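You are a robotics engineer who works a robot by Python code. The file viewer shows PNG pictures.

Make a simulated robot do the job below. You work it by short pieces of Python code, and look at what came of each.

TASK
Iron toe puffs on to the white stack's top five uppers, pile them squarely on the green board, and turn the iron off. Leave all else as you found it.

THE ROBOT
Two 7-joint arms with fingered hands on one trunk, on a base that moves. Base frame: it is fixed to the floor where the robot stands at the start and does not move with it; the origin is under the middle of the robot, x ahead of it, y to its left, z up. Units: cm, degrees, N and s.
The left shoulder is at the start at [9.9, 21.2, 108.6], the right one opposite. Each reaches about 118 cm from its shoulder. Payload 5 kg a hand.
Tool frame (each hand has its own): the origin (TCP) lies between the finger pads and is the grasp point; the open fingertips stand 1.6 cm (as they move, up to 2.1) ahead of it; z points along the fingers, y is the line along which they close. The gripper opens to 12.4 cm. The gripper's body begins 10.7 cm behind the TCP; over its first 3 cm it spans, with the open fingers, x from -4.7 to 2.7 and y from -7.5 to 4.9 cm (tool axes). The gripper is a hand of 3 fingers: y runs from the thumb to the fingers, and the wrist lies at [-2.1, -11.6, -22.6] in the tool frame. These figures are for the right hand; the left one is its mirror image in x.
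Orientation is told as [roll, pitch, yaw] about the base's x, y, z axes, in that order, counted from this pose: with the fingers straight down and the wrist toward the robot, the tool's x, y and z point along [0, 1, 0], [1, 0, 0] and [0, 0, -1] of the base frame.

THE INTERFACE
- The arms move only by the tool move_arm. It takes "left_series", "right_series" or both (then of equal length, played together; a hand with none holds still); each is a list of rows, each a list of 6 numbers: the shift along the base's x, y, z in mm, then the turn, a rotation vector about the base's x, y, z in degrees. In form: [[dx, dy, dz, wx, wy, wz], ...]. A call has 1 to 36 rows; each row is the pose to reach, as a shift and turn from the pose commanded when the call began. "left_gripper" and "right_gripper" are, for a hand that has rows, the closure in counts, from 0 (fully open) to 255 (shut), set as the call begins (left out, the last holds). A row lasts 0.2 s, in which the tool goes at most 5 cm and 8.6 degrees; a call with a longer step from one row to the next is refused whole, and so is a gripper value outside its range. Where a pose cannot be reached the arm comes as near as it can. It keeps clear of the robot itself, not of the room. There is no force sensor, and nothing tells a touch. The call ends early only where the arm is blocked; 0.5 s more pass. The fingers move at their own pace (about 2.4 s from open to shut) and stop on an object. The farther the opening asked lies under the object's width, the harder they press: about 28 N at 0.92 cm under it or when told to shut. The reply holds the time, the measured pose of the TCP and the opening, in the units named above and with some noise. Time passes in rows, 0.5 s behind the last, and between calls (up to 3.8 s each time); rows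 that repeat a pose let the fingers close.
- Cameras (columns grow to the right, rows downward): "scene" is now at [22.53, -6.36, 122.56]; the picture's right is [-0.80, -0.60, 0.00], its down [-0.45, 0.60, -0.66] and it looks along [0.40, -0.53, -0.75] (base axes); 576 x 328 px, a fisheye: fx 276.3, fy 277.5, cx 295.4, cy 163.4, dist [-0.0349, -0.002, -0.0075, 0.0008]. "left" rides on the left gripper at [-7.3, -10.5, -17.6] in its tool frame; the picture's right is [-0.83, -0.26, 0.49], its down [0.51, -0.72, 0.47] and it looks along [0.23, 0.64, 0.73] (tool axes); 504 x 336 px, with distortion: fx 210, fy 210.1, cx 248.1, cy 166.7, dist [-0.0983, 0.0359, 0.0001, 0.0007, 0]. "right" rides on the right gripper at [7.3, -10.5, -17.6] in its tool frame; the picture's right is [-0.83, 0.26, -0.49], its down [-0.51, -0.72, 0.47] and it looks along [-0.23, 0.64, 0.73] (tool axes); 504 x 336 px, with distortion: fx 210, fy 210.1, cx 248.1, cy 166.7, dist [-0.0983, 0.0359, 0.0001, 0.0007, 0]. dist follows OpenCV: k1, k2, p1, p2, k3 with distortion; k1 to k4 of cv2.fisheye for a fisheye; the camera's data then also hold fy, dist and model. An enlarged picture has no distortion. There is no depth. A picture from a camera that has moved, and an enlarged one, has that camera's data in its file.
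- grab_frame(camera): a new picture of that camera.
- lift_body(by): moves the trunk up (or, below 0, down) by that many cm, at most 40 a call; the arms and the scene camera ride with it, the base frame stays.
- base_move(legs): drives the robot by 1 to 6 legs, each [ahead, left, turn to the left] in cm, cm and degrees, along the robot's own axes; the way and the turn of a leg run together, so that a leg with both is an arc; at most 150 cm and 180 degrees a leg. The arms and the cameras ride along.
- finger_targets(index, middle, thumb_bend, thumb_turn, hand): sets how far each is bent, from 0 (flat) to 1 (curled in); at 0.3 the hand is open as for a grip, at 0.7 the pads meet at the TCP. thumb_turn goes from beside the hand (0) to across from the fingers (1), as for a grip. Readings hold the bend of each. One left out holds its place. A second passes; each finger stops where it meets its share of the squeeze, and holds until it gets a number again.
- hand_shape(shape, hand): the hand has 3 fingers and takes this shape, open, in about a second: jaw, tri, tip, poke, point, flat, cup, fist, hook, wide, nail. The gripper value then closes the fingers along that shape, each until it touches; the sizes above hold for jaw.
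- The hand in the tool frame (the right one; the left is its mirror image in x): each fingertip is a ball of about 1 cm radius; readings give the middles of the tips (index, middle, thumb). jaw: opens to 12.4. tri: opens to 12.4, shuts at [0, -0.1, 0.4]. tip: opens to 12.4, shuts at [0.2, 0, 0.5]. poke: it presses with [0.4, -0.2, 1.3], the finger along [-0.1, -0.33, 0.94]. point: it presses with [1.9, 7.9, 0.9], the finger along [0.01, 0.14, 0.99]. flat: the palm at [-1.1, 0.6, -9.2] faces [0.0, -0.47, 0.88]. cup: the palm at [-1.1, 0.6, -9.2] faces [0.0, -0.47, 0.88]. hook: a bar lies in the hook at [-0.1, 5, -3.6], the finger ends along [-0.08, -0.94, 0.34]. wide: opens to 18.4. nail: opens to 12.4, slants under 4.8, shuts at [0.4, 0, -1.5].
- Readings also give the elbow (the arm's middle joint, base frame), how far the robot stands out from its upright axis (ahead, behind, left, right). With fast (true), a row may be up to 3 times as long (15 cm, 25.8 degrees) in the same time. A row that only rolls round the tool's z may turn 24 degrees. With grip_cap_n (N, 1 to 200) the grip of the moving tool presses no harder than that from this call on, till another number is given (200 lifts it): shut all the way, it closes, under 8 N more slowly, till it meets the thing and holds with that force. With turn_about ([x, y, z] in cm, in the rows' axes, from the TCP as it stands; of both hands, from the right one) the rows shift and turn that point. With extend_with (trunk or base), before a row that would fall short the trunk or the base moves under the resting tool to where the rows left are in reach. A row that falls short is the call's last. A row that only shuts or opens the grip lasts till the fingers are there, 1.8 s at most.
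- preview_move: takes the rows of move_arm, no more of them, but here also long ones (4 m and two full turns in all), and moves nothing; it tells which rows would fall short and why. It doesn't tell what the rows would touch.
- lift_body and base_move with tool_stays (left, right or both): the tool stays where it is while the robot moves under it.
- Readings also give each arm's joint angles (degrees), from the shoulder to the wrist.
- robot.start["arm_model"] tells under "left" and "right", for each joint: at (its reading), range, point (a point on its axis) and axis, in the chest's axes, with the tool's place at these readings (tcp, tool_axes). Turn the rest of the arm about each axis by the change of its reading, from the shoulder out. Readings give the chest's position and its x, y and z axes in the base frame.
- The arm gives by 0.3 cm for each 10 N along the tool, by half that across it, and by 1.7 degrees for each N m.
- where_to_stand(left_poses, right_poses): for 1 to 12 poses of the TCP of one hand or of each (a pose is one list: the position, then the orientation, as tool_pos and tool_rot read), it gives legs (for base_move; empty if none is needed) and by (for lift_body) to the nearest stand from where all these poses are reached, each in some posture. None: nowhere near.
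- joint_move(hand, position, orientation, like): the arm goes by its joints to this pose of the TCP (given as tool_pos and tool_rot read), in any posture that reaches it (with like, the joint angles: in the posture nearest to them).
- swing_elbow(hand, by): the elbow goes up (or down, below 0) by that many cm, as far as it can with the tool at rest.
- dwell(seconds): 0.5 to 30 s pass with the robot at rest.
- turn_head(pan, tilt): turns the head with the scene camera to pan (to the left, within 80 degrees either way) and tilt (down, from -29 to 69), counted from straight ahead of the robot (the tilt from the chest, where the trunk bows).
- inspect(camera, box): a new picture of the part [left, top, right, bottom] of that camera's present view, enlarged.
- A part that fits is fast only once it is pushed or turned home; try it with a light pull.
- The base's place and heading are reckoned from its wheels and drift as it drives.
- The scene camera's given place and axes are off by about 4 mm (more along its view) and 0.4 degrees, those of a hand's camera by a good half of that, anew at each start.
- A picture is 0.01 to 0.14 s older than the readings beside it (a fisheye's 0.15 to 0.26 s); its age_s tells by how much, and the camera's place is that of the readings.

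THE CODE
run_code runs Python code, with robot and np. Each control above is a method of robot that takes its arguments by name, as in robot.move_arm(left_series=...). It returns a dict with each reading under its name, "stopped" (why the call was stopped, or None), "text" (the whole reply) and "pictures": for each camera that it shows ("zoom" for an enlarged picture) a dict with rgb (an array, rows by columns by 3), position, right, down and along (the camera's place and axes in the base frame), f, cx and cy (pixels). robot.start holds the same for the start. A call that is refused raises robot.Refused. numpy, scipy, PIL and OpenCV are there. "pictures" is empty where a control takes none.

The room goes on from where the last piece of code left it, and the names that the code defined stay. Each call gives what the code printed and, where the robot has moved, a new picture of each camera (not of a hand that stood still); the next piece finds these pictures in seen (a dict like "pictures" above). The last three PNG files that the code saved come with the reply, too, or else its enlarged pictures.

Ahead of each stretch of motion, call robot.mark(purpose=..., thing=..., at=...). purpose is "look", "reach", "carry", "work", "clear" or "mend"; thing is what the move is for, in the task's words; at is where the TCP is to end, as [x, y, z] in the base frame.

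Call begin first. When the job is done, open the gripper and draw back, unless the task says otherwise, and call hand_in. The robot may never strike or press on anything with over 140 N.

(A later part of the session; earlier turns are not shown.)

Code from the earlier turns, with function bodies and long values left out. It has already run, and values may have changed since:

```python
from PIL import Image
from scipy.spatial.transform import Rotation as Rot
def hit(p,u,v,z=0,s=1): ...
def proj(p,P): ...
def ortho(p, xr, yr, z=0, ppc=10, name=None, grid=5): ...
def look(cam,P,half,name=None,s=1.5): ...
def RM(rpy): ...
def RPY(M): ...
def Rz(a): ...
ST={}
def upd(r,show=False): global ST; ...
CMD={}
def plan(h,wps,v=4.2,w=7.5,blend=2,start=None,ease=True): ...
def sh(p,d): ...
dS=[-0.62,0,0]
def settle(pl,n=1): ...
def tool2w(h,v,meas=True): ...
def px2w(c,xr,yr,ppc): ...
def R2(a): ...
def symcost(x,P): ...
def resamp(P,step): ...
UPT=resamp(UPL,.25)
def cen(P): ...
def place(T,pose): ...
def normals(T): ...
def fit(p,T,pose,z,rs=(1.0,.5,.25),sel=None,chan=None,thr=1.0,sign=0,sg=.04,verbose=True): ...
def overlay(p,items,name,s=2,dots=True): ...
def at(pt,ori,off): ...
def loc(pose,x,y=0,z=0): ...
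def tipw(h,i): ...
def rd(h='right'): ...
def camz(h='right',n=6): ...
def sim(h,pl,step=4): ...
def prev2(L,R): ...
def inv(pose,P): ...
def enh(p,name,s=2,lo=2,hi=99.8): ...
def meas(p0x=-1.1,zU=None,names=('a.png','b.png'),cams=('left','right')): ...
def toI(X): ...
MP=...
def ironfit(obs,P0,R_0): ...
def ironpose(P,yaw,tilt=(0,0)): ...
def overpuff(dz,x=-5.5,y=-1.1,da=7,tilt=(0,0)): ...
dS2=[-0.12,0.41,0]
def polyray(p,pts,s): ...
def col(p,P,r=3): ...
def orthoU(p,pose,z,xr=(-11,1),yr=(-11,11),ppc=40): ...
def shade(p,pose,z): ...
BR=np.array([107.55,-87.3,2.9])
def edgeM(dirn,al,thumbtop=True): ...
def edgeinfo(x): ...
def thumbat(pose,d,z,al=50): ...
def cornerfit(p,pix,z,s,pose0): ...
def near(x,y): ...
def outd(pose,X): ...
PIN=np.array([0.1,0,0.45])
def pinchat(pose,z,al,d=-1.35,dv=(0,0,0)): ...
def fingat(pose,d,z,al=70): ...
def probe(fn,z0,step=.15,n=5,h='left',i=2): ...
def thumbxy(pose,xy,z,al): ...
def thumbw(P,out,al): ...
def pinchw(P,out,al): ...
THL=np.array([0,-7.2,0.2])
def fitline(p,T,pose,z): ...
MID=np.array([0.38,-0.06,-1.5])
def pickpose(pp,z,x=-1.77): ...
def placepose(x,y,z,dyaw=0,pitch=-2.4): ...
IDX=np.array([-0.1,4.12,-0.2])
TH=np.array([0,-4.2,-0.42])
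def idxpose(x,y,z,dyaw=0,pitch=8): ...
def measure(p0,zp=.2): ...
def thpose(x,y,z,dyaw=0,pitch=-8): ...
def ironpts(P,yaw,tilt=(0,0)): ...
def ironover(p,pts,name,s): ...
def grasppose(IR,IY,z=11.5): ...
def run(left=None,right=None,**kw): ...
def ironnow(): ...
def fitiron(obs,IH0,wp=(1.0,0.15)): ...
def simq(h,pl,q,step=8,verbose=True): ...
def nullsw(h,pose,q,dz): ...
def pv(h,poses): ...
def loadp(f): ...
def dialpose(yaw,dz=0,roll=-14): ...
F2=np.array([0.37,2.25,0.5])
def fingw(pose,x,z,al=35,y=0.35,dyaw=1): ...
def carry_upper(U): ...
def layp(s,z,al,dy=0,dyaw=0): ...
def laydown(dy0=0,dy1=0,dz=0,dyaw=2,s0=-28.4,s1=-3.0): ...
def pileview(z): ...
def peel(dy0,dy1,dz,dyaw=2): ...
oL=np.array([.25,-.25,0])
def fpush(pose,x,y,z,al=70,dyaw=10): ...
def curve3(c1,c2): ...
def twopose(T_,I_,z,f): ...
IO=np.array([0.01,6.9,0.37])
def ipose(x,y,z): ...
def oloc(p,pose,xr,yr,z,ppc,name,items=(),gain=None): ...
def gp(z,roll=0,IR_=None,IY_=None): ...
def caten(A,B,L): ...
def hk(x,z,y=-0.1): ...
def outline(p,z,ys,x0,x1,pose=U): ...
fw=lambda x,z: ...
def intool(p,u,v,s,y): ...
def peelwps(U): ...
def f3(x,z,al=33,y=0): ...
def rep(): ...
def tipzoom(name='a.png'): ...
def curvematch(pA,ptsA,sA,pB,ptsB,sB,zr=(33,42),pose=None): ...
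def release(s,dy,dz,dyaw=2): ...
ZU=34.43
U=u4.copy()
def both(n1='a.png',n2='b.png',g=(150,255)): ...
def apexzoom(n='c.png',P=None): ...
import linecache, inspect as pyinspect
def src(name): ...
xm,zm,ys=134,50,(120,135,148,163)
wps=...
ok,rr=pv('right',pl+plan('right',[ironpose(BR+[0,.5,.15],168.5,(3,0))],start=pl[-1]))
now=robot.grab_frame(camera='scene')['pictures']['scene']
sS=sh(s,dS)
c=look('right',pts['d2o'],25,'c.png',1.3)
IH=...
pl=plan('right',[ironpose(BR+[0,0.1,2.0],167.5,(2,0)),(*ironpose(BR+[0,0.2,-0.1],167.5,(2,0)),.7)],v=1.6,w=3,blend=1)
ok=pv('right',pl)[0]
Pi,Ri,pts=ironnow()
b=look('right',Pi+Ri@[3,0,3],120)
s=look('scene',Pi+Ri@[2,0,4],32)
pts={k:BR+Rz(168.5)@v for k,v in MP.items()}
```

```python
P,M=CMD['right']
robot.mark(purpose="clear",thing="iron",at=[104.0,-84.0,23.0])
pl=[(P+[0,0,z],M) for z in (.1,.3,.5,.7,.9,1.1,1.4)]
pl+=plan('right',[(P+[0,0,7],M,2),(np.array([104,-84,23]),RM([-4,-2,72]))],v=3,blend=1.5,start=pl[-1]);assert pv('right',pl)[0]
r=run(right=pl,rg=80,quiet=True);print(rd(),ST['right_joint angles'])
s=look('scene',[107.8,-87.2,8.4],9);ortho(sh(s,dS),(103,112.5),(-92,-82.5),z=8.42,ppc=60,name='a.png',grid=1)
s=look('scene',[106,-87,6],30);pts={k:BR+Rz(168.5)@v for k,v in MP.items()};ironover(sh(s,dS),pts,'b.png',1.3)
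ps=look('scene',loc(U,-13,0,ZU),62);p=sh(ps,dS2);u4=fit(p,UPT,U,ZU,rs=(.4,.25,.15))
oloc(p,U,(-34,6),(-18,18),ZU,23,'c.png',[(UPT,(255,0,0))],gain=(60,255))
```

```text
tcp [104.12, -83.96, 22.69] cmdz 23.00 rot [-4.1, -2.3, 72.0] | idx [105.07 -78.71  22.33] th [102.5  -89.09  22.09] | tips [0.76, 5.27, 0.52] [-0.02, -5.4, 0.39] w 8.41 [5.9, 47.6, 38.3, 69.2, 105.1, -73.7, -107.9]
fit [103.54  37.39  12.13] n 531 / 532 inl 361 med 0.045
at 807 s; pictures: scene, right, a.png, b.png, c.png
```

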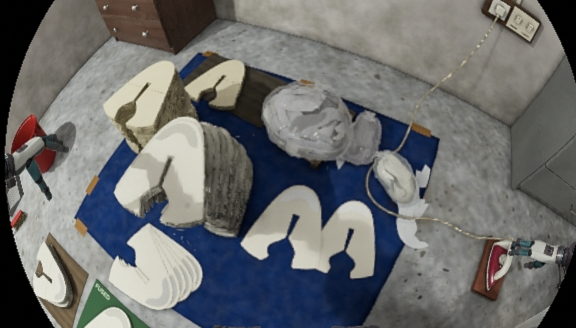

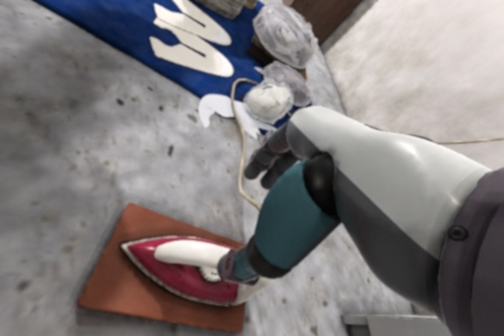

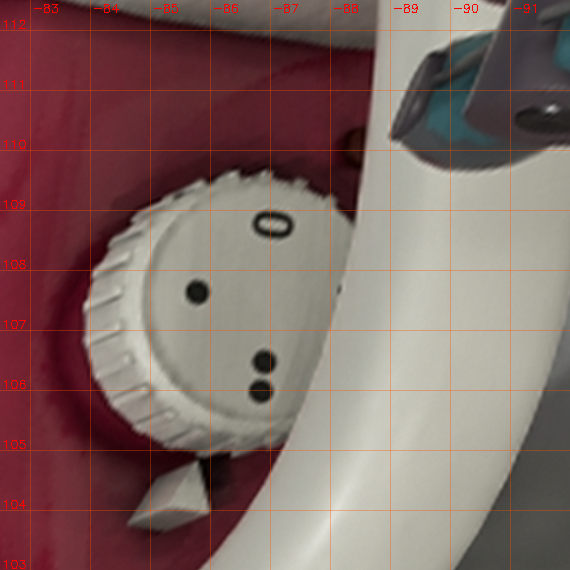

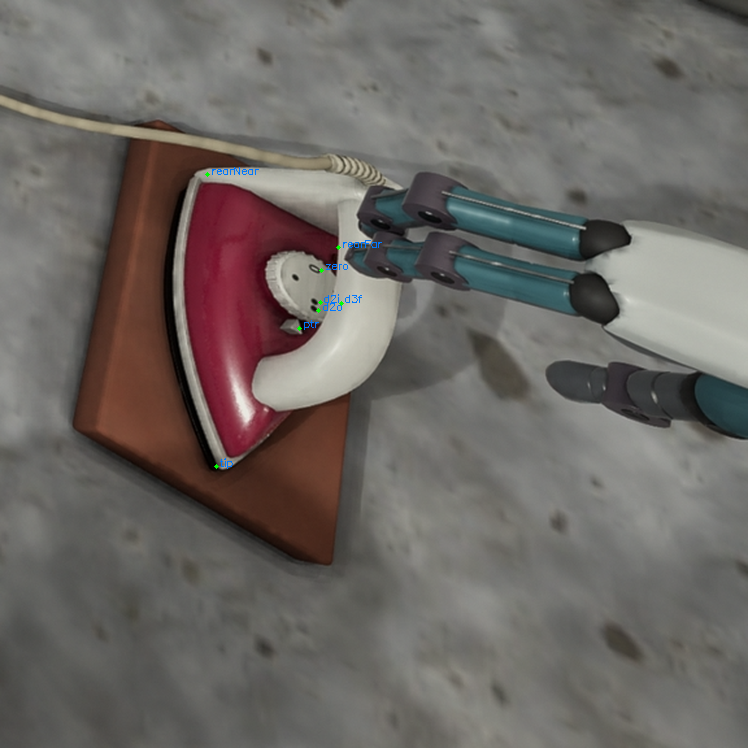

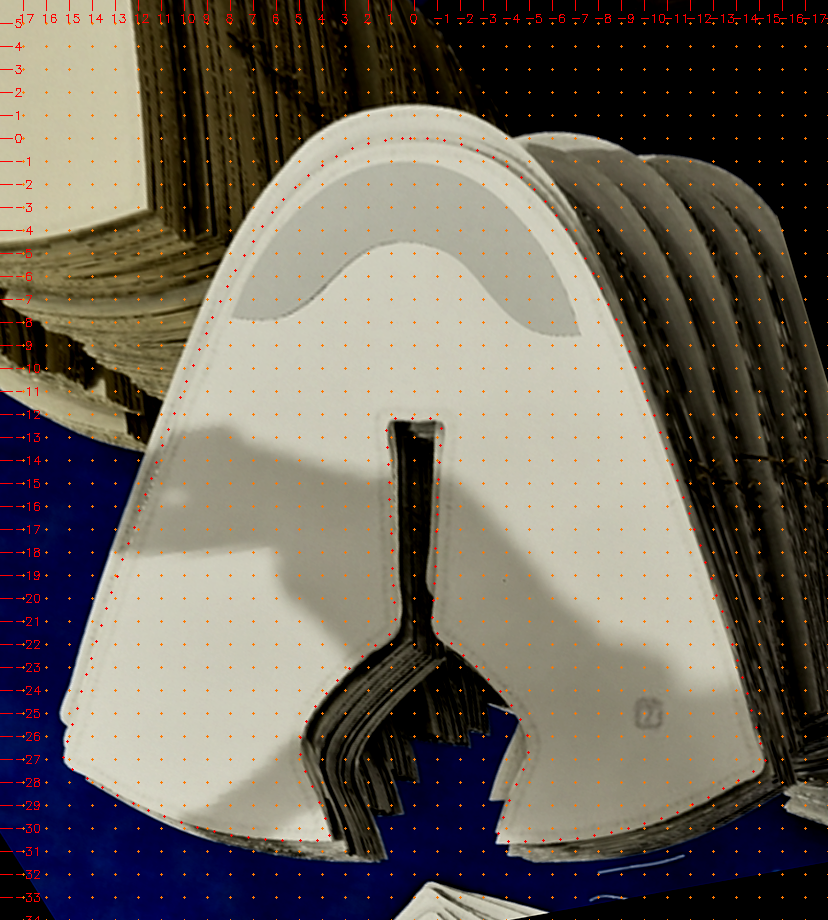

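```python
IR=np.array([107.5,-87.0,2.9]);IY=168.5
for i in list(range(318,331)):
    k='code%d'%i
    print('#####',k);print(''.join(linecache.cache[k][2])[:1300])
print(IO,MID,IDX,TH,THL,oL,F2,PIN)
pz=look('scene',[56,-80,1],30,'a.png',1.3)
```

```text
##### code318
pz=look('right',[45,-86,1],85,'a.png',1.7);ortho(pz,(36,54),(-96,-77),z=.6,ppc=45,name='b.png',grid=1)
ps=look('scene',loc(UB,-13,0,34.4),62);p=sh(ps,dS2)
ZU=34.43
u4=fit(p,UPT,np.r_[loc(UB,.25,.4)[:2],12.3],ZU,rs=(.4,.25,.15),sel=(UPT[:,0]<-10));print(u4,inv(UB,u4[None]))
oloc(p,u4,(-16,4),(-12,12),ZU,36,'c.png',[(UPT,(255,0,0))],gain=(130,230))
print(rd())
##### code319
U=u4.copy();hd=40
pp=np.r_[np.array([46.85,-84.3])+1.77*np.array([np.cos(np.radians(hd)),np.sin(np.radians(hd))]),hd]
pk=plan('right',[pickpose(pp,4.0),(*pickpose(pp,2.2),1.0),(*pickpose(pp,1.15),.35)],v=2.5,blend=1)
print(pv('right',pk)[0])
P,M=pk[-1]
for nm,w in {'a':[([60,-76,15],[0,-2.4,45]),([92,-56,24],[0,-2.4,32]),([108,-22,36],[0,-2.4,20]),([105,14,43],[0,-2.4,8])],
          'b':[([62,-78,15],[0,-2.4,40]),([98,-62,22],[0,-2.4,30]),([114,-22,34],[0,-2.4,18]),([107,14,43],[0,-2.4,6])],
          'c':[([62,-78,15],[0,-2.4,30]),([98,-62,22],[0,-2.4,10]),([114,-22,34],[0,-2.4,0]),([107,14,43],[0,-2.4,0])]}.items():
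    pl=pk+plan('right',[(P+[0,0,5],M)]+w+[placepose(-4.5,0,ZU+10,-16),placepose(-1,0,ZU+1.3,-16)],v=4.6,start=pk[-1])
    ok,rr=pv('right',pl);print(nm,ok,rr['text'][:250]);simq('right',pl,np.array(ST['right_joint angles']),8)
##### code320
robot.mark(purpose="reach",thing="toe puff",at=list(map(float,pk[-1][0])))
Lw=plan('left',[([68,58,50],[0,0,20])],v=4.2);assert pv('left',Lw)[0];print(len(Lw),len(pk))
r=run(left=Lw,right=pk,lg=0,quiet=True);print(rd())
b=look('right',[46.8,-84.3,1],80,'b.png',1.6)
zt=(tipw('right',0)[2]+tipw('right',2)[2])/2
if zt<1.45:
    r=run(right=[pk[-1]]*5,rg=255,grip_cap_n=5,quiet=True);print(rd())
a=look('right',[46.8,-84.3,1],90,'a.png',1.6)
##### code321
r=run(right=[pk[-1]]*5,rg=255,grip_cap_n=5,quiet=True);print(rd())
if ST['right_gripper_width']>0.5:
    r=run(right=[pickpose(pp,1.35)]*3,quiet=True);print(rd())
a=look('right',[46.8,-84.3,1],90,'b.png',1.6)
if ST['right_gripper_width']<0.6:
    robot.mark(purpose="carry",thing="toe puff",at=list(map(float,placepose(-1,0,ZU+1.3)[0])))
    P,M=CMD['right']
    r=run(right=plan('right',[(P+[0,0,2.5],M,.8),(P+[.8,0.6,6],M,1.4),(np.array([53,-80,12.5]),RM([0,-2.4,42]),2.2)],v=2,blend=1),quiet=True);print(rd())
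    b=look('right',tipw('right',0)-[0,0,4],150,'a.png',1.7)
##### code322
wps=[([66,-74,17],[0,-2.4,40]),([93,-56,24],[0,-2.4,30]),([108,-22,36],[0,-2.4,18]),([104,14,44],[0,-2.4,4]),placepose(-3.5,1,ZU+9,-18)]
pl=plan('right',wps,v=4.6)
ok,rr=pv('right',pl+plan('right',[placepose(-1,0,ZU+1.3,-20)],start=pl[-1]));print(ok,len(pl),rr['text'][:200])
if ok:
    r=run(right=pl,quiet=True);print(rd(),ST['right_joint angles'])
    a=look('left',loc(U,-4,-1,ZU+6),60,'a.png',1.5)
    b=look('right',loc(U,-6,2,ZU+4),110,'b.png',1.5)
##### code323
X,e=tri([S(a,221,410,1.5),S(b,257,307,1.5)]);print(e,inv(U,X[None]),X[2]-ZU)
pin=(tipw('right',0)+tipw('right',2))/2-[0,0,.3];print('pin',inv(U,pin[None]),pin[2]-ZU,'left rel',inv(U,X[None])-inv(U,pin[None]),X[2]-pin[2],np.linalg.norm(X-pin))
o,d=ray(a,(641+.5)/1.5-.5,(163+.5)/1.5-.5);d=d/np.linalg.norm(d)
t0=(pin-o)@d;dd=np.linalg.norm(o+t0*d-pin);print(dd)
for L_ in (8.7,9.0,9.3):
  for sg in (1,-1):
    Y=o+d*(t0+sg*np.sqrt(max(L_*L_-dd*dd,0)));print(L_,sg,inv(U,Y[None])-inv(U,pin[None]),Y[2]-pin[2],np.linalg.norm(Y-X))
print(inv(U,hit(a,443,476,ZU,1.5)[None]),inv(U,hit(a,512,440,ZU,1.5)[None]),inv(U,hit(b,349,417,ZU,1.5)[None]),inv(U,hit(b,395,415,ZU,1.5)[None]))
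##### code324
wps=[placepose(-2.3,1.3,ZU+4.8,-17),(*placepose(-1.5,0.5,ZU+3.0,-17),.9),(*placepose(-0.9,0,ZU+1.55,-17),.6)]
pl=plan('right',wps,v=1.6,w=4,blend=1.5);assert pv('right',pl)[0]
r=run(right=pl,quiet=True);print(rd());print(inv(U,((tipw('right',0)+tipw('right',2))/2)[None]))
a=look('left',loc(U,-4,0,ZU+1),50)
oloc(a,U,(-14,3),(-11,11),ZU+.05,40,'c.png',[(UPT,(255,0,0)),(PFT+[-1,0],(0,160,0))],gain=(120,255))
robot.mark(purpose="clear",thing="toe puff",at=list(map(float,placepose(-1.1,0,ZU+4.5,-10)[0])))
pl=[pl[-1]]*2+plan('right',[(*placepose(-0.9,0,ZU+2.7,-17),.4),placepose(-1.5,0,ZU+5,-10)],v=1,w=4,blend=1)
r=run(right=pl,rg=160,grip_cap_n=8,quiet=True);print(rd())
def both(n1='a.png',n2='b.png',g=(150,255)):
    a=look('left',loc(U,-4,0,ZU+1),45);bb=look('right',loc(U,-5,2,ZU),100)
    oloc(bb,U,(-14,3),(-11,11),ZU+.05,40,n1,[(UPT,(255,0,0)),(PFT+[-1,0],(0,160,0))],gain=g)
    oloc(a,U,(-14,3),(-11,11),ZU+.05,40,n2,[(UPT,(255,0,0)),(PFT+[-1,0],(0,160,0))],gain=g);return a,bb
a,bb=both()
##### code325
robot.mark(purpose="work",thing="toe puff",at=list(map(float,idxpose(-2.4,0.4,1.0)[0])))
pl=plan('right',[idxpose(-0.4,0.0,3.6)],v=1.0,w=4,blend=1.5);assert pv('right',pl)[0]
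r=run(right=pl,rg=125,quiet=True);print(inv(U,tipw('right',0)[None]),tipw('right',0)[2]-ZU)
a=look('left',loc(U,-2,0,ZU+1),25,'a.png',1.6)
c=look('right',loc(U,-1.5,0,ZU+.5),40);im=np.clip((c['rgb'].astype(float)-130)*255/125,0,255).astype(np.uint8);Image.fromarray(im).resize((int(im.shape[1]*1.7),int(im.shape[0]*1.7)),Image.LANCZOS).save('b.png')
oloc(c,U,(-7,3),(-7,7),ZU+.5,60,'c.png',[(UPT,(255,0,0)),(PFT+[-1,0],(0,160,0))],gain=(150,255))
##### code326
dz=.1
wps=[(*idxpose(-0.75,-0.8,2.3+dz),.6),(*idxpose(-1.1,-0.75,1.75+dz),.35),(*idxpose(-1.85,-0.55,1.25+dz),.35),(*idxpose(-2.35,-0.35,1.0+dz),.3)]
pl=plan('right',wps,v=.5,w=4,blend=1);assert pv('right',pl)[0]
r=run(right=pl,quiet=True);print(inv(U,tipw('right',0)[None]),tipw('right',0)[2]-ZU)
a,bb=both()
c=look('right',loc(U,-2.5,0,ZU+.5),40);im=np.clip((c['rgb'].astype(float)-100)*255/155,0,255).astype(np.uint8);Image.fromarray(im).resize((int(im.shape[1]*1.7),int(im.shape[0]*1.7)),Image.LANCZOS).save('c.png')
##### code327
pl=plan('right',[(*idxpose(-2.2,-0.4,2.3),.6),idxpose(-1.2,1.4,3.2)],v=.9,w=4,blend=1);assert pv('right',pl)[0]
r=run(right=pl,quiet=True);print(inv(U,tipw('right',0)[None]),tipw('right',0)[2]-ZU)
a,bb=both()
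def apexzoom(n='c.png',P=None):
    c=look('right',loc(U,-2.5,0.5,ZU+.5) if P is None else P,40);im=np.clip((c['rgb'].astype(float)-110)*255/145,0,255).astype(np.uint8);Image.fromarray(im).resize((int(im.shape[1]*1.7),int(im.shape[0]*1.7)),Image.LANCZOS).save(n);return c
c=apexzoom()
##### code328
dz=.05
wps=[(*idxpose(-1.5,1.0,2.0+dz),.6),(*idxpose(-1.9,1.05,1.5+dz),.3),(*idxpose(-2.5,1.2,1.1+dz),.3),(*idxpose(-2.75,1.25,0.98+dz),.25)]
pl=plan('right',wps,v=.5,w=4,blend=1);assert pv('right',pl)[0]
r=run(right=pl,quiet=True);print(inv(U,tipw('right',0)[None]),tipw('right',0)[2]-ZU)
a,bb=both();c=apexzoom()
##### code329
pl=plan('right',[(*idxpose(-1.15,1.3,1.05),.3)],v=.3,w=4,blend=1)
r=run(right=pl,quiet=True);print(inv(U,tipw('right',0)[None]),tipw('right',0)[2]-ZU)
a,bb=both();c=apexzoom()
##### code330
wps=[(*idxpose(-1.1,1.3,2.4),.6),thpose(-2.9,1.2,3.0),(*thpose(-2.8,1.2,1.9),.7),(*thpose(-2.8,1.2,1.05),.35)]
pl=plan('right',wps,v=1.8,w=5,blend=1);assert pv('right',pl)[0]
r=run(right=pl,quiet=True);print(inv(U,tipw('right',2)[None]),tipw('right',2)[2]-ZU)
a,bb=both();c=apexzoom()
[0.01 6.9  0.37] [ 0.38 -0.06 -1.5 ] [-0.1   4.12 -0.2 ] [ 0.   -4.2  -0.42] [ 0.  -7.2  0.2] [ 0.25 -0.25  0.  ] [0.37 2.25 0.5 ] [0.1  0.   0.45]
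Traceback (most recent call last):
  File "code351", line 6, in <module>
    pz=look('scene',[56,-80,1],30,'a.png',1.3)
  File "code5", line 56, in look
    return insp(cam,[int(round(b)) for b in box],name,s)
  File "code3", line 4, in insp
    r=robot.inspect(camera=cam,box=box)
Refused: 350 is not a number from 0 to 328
at 807 s; pictures: none, as the robot has not moved
```

```python
U=np.array([103.54,37.42,12.2])
s0=loc(U,-13.1,-0.45,34.95)+oL*.5
robot.mark(purpose="reach",thing="fourth upper",at=list(map(float,thumbw(s0,-58,69)[0])))
L=plan('left',[thumbw(s0+[-2,2,10],-50,70),(*thumbw(s0+[0,0,3],-58,69),2.5),(*thumbw(s0+[0,0,.8],-58,69),1.2)],v=4.2)
ok=pv('left',L+plan('left',[thumbw(s0,-58,69),hk(-8.4,34.95,-.6)],start=L[-1]))[0];print(ok,len(L),ST['left_fingertips'])
R=plan('right',[([82,-85,21],[0,0,55]),([57,-80,11],[0,0,26])],v=4.0);ok2=pv('right',R)[0];print(ok2,len(R))
assert ok and ok2
r=upd(robot.hand_shape(shape='nail',hand='right'))
r=run(left=L,right=R,lg=0,rg=182,grip_cap_n=8,quiet=True)
print(rd('left'));print(rd('right'),ST['right_joint angles'],ST['right_elbow'])
print(inv(U,tipw('left',2)[None]),tipw('left',2))
t=look('scene',loc(U,-13,0,ZU),22,'a.png',1.3)
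c=look('left',tipw('left',2),50,'b.png',1.4)
pz=look('right',[58,-80,1],125);ortho(pz,(42,70),(-95,-66),z=.55,ppc=30,name='c.png',grid=2);
```

```text
True 17 [[-0.92, 7.01, 0.39], [1.54, 7.22, 0.54], [0.03, -7.29, 0.18]]
True 15
tcp [94.73, 28.42, 33.44] cmdz 33.36 rot [0.3, 20.7, -58.0] | idx [97.35 22.49 30.59] th [91.11 34.27 35.85] | tips [-0.92, 7.01, 0.39] [0.03, -7.29, 0.18] w 12.11
tcp [57.02, -79.8, 10.84] cmdz 11.00 rot [0.0, -0.2, 25.7] | idx [ 59.35 -78.28  12.38] th [ 54.25 -80.77  12.45] | tips [0.36, 2.76, -1.53] [0.33, -2.91, -1.62] w 3.52 [-14.8, 2.5, 51.0, 80.4, 107.7, -55.4, -108.4] [29.98, -57.47, 61.55]
[[-12.82  -0.45]] [91.11 34.27 35.85]
at 812 s; pictures: scene, right, left, a.png, b.png, c.png
```

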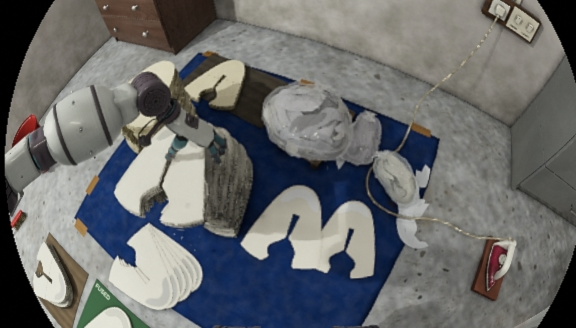

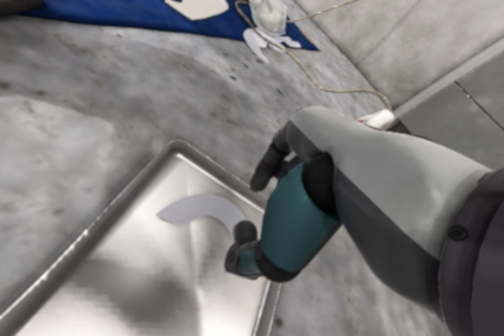

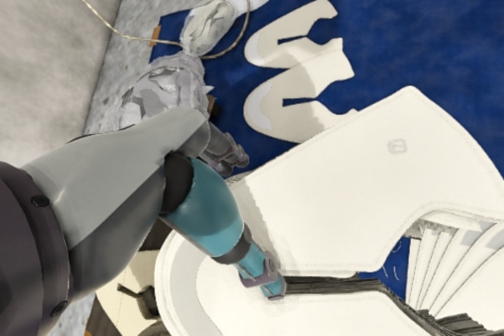

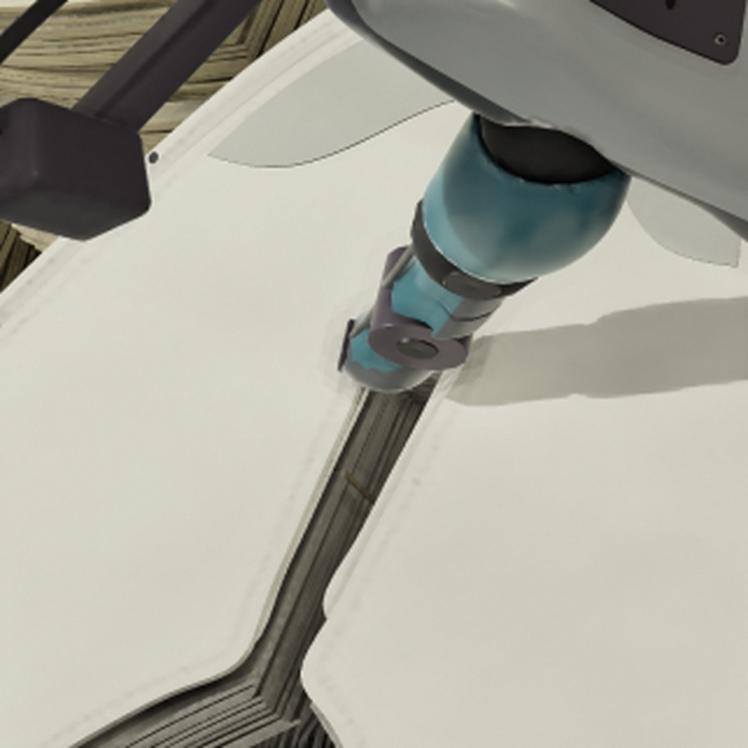

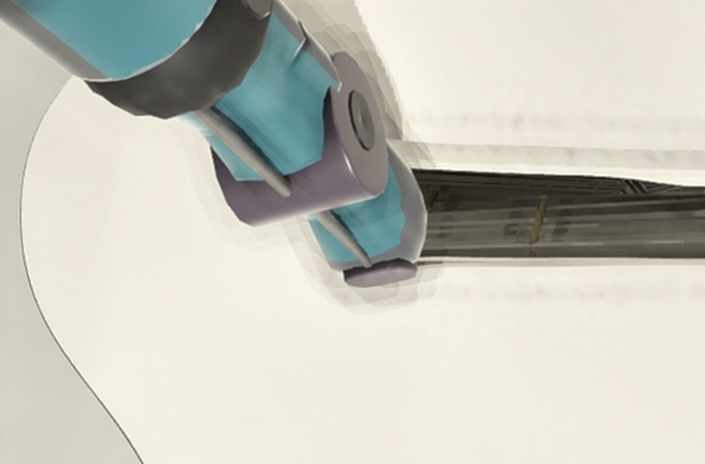

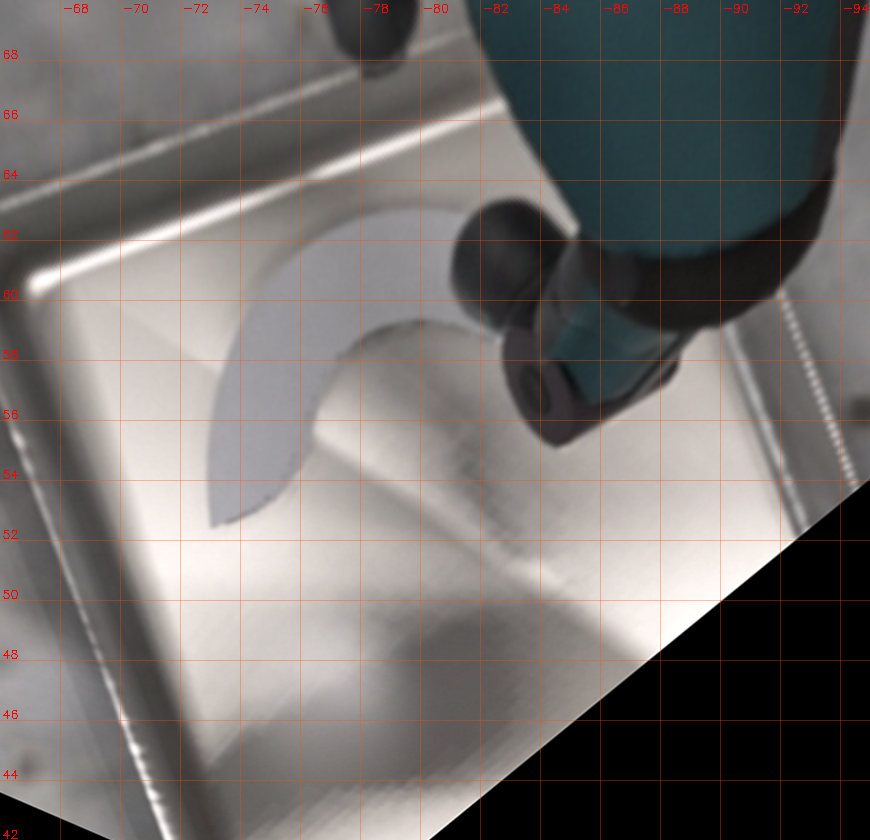

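```python
tS=sh(t,dS2)
print('pred px left',(proj(c,tipw('left',2))[0]+.5)*1.4,'scene',(proj(tS,tipw('left',2))[0]+.5)*1.3)
for uv in ((430,143),(430,263),(690,151),(690,266)): print(uv,inv(U,hit(c,*uv,ZU,1.4)[None]))
for uv in ((350,395),(436,392),(318,480),(385,490)): print(uv,inv(U,hit(tS,*uv,ZU,1.3)[None]))
print(inv(U,hit(tS,385,350,35.85,1.3)[None]),inv(U,hit(c,372,225,35.85,1.4)[None]),inv(U,np.array(c['position'])[None]),c['position'])
```

```text
pred px left [352.55 232.73] scene [402.67 343.21]
(430, 143) [[-14.13  -1.54]]
(430, 263) [[-13.79   0.53]]
(690, 151) [[-18.71  -1.3 ]]
(690, 266) [[-18.33   0.5 ]]
(350, 395) [[-13.85   1.17]]
(436, 392) [[-13.37  -0.95]]
(318, 480) [[-16.28   0.94]]
(385, 490) [[-16.24  -0.82]]
[[-13.09  -0.11]] [[-13.2   -0.57]] [[-18.7   -6.24]] [86.58 27.37 53.36]
at 812 s; pictures: none, as the robot has not moved
```

```python
robot.mark(purpose="work",thing="fourth upper",at=list(map(float,hk(-8.35,34.95,-.55)[0])))
pl=plan('left',[(*hk(-13.15,34.93,-.5),.4),(*hk(-11.5,34.93,-.5),.35),(*hk(-8.35,34.97,-.55),.4)],v=.4,blend=1);assert pv('left',pl)[0]
r=run(left=pl,quiet=True);print(inv(U,tipw('left',2)[None]),tipw('left',2),ST['left_fingertips'][2],ST['left_bend'])
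ps=look('scene',loc(U,-13,0,ZU),60);p=sh(ps,dS2)
oloc(p,U,(-32,7),(-18,18),ZU,24,'b.png',[(UPT,(255,0,0))],gain=(60,255))
c=look('left',tipw('left',2),60,'a.png',1.4)
t=look('scene',loc(U,-25,13,ZU),12,'c.png',1.2)
```

```text
[[-8.32 -0.8 ]] [95.58 34.88 35.1 ] [-0.05, -7.28, 0.07] [0.31, 0.3, 0.04, 0.97]
at 815 s; pictures: scene, left, b.png, a.png, c.png
```

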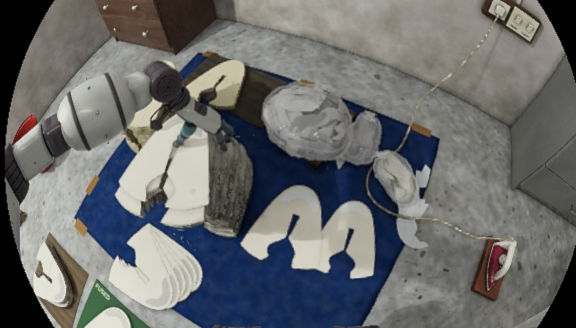

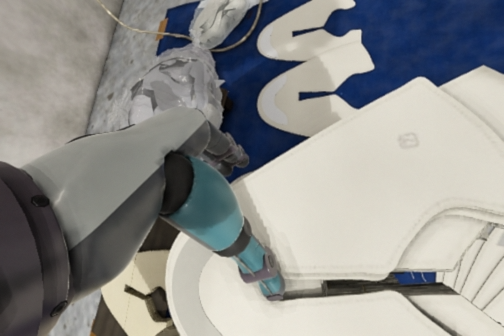

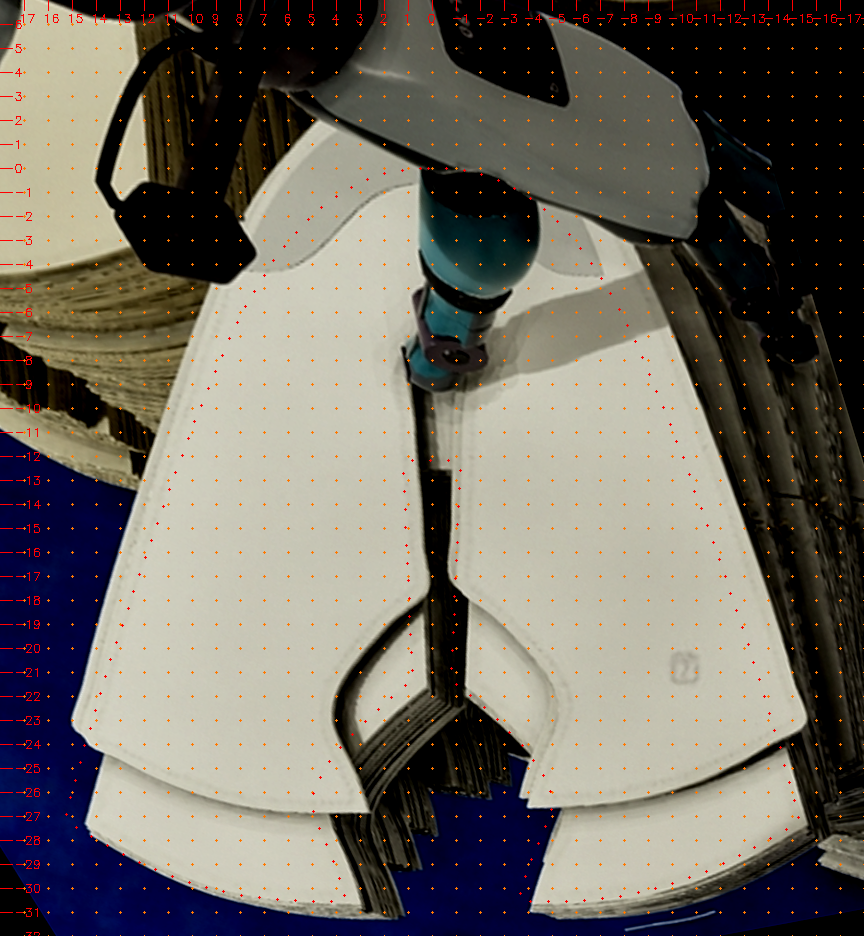

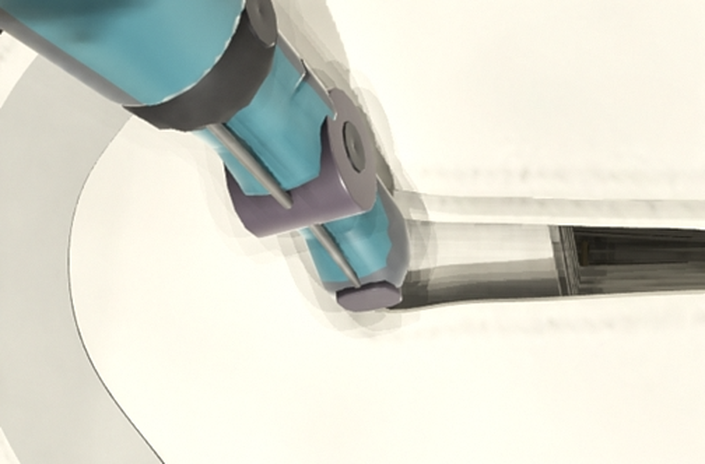

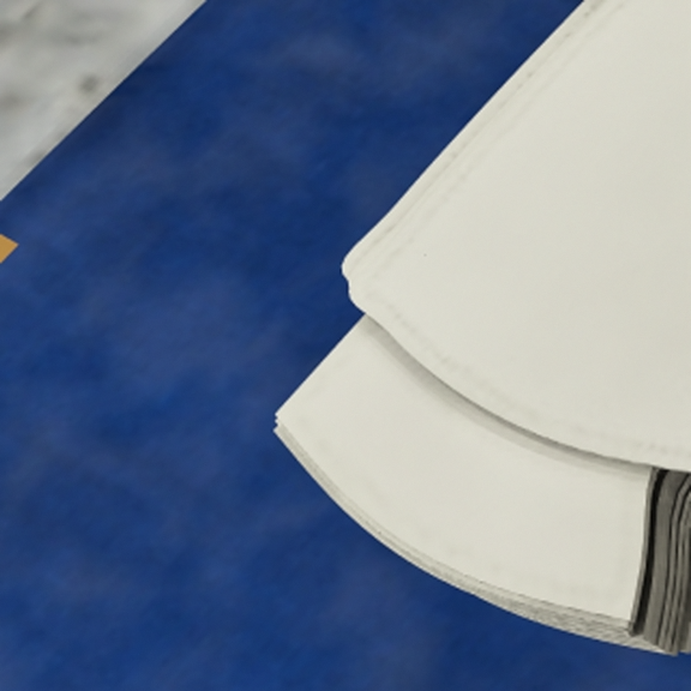

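```python
t=look('scene',loc(U,-22.5,14.3,ZU),7)
oloc(sh(t,dS2),U,(-27,-18),(10.5,17.5),ZU-.1,90,'a.png',gain=(150,235))
c=robot.grab_frame(camera='left')['pictures']['left']
c1=look('left',loc(U,-23,-14,ZU),22);im=np.clip((c1['rgb'].astype(float)-150)*255/105,0,255).astype(np.uint8);Image.fromarray(im).resize((int(im.shape[1]*1.6),int(im.shape[0]*1.6)),Image.LANCZOS).save('b.png')
c2=look('left',loc(U,-19,-2,ZU),45);im=np.clip((c2['rgb'].astype(float)-100)*255/155,0,255).astype(np.uint8);Image.fromarray(im).resize((int(im.shape[1]*1.8),int(im.shape[0]*1.8)),Image.LANCZOS).save('c.png')
```

```text
at 815 s; pictures: a.png, b.png, c.png
```

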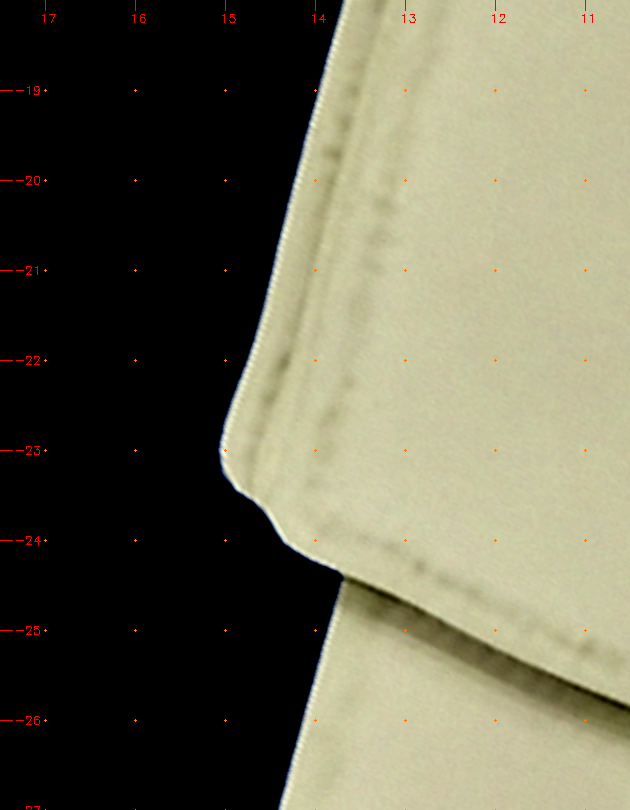

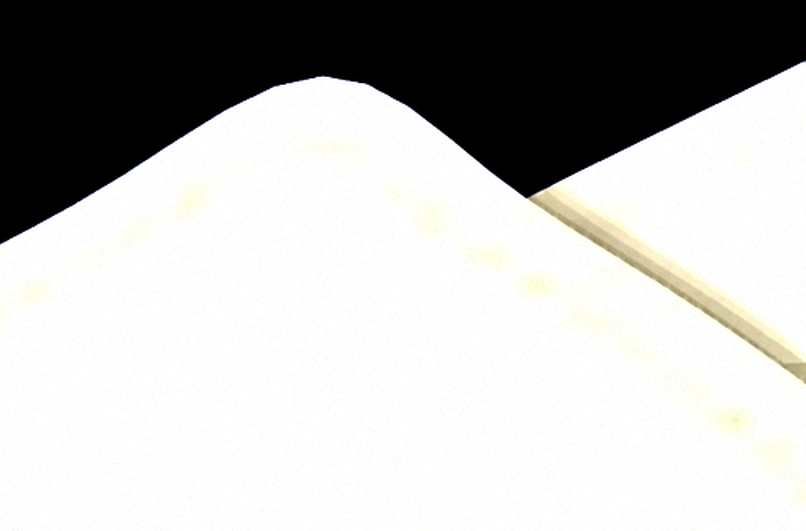

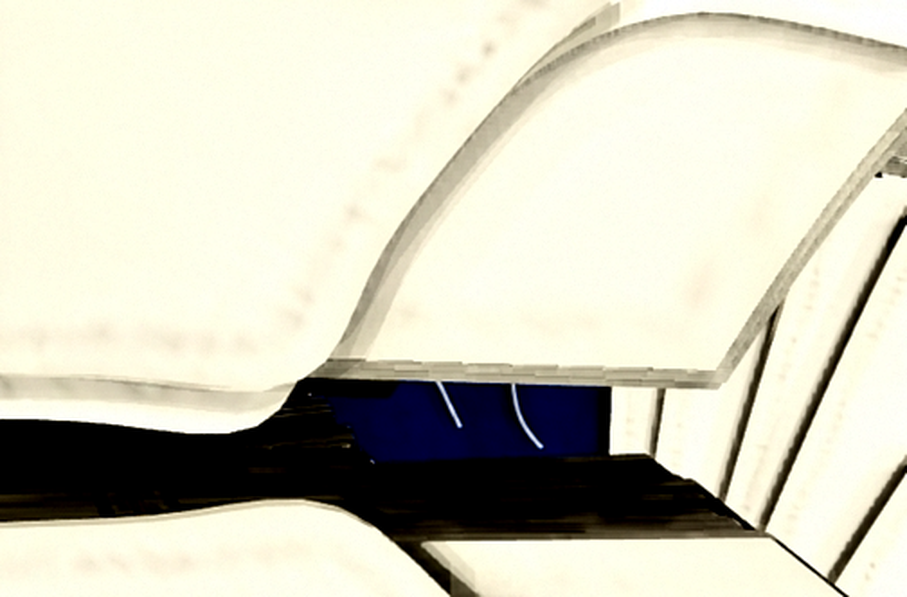

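```python
robot.mark(purpose="mend",thing="fourth upper",at=list(map(float,hk(-6.9,35.4,-.6)[0])))
pl=plan('left',[(*hk(-8.9,35.2,-.55),.5),(*hk(-8.7,36.1,-.55),.6),(*hk(-6.9,36.0,-.6),.8),(*hk(-6.9,35.7,-.6),.3)],v=.6,blend=1)
r=run(left=pl,quiet=True)
def thr(): print(round(ST['clock'],1),inv(U,tipw('left',2)[None])[0],tipw('left',2)[2],ST['left_fingertips'][2],ST['left_bend'],ST['left_tool_pos'][2],round(CMD['left'][0][2],2))
thr();b0=ST['left_bend'][2]
for z in (35.55,35.45,35.35,35.25):
    if abs(ST['left_bend'][2]-b0)>.025: break
    r=run(left=[hk(-6.9,z,-.6)],quiet=True);print(z,end=' ');thr()
c=look('left',tipw('left',2),45,'a.png',1.4)
t=look('scene',loc(U,-9,0,ZU),16,'b.png',1.2)
```

```text
817.2 [-6.86 -0.66] 35.572943444050146 [-0.09, -7.33, 0.19] [0.31, 0.3, 0.33, 0.97] 33.16 33.31
35.55 817.7 [-6.77 -0.58] 35.54294344405015 [-0.09, -7.33, 0.19] [0.31, 0.3, 0.33, 0.97] 33.13 33.16
35.45 818.2 [-6.77 -0.62] 35.46502455448788 [-0.09, -7.33, 0.19] [0.31, 0.3, 0.33, 0.97] 33.04 33.06
35.35 818.7 [-6.77 -0.6 ] 35.38294344405015 [-0.09, -7.33, 0.19] [0.31, 0.3, 0.33, 0.97] 32.97 32.96
35.25 819.2 [-6.85 -0.58] 35.14294344405015 [-0.09, -7.33, 0.19] [0.31, 0.3, 0.33, 0.97] 32.73 32.86
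at 819 s; pictures: scene, left, a.png, b.png
```

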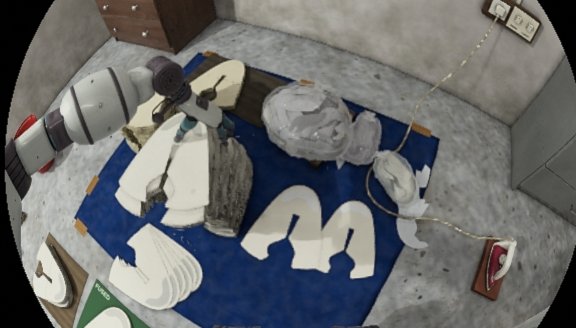

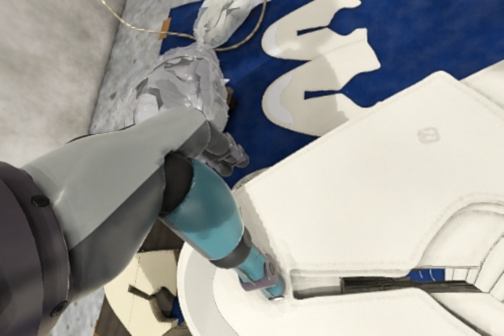

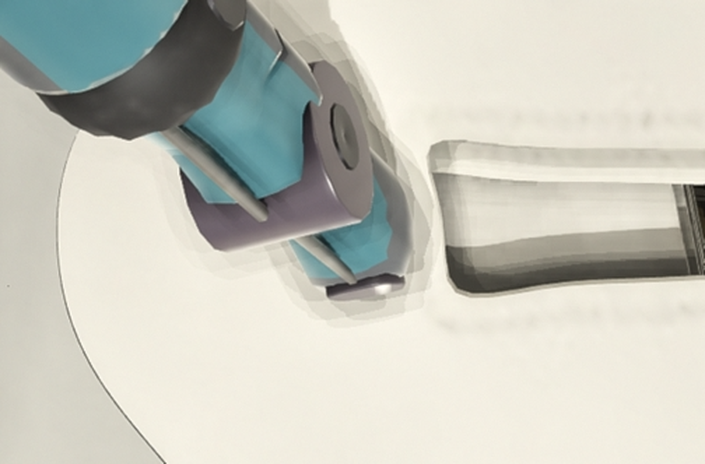

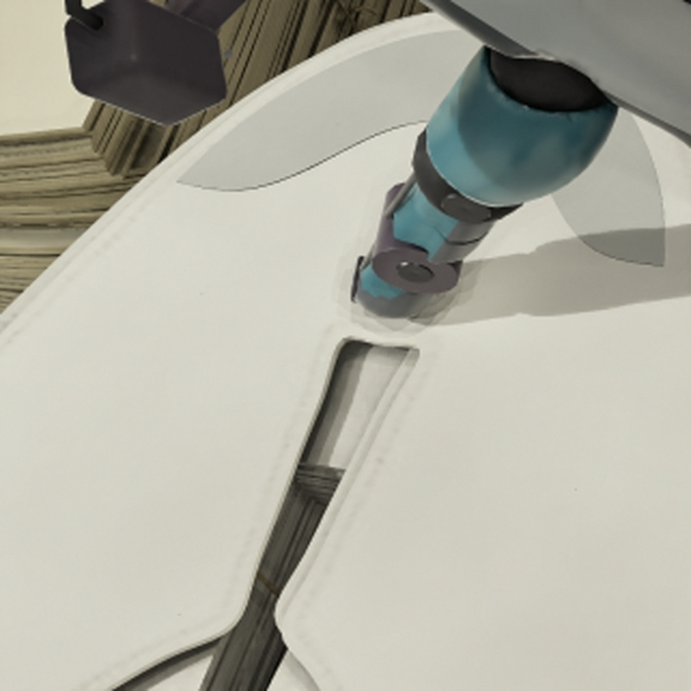

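```python
def stackview(n1='a.png',n2='b.png'):
    ps=look('scene',loc(U,-13,0,ZU),60);p=sh(ps,dS2)
    oloc(p,U,(-32,7),(-18,18),ZU,24,n2,[],gain=(60,255))
    c=look('left',loc(U,-12,-0.6,ZU),75,n1,1.6);return p,c
p0=sh(look('scene',loc(U,-13,0,ZU),60),dS2);ua=fit(p0,UPT,np.r_[loc(U,3.85,-.3)[:2],13.5],ZU,rs=(.5,.25,.15),sel=(UPT[:,0]<-13)&(UPT[:,1]<10));print(inv(U,ua[None]),ua[2])
pl=plan('left',[(*hk(-9.4,35.25,-.6),.4)],v=.4,blend=1)
r=run(left=pl,quiet=True);thr()
p,c=stackview();ub=fit(p,UPT,ua,ZU,rs=(.5,.25,.15),sel=(UPT[:,0]<-13)&(UPT[:,1]<10));print(inv(U,ub[None]),ub[2])
c2=look('left',tipw('left',2),45,'c.png',1.4)
```

```text
fit [107.21  38.31  13.13] n 290 / 290 inl 218 med 0.038
[[3.78 0.1 ]] 13.125219584787544
821.1 [-9.15 -0.7 ] 35.160502953521146 [0.06, -7.19, 0.29] [0.31, 0.3, 0.33, 0.98] 32.89 32.86
fit [107.22  38.3   13.11] n 290 / 290 inl 222 med 0.038
[[3.78 0.09]] 13.109988016657335
at 824 s; pictures: scene, left, b.png, a.png, c.png
```

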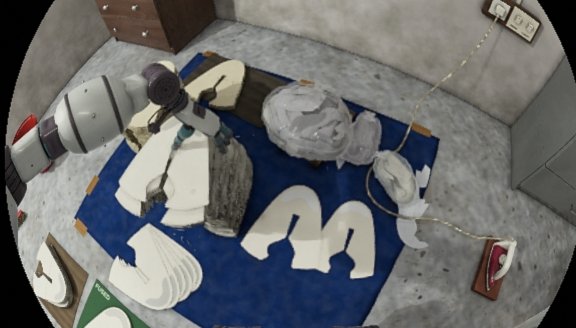

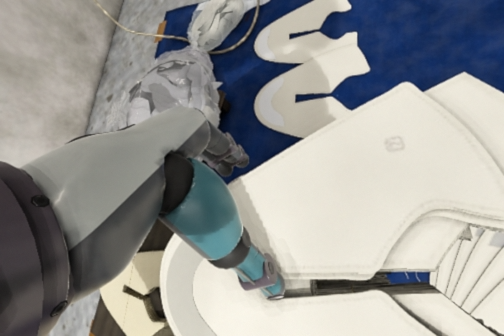

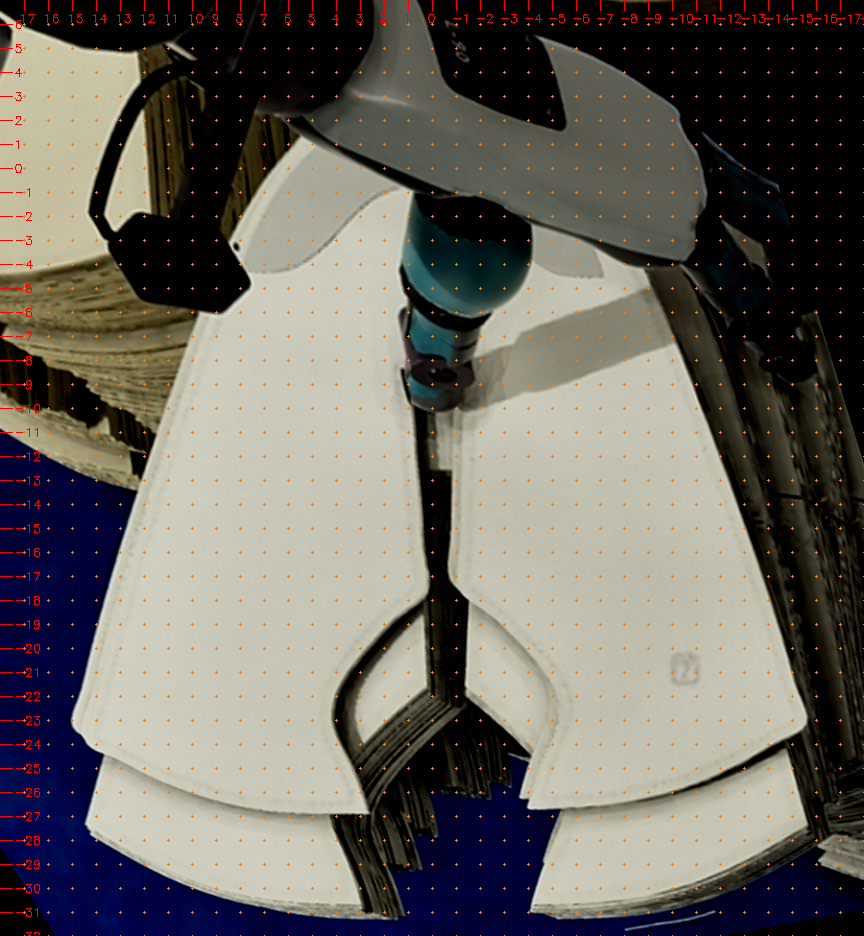

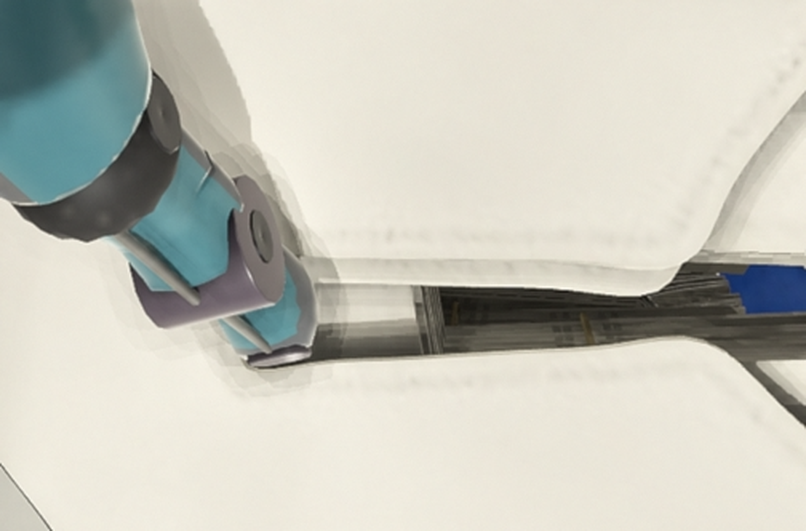

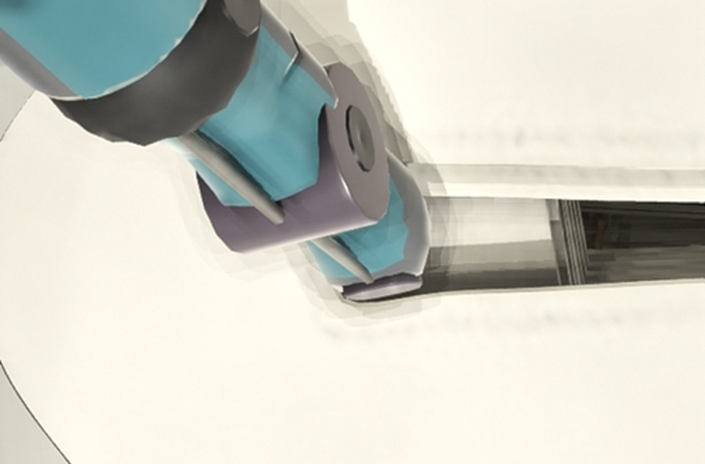

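```python
robot.mark(purpose="work",thing="fourth upper",at=list(map(float,hk(-7.4,35.5,-.6)[0])))
pl=plan('left',[(*hk(-9.6,35.5,-.55),.3),(*hk(-7.4,35.5,-.55),.3)],v=.3,blend=1)
r=run(left=pl,quiet=True);thr()
p,c=stackview();ub=fit(p,UPT,np.r_[loc(U,4.2,.1)[:2],13.1],ZU,rs=(.7,.3,.15),sel=(UPT[:,0]<-13)&(UPT[:,1]<10));print(inv(U,ub[None]),ub[2])
c2=look('left',tipw('left',2),45,'c.png',1.4)
```

```text
826.0 [-7.07 -0.41] 35.272417012529615 [0.06, -7.19, 0.29] [0.31, 0.3, 0.33, 0.98] 32.99 33.11
fit [107.22  38.3   13.11] n 290 / 290 inl 219 med 0.037
[[3.79 0.08]] 13.11365553964287
at 829 s; pictures: scene, left, b.png, a.png, c.png
```

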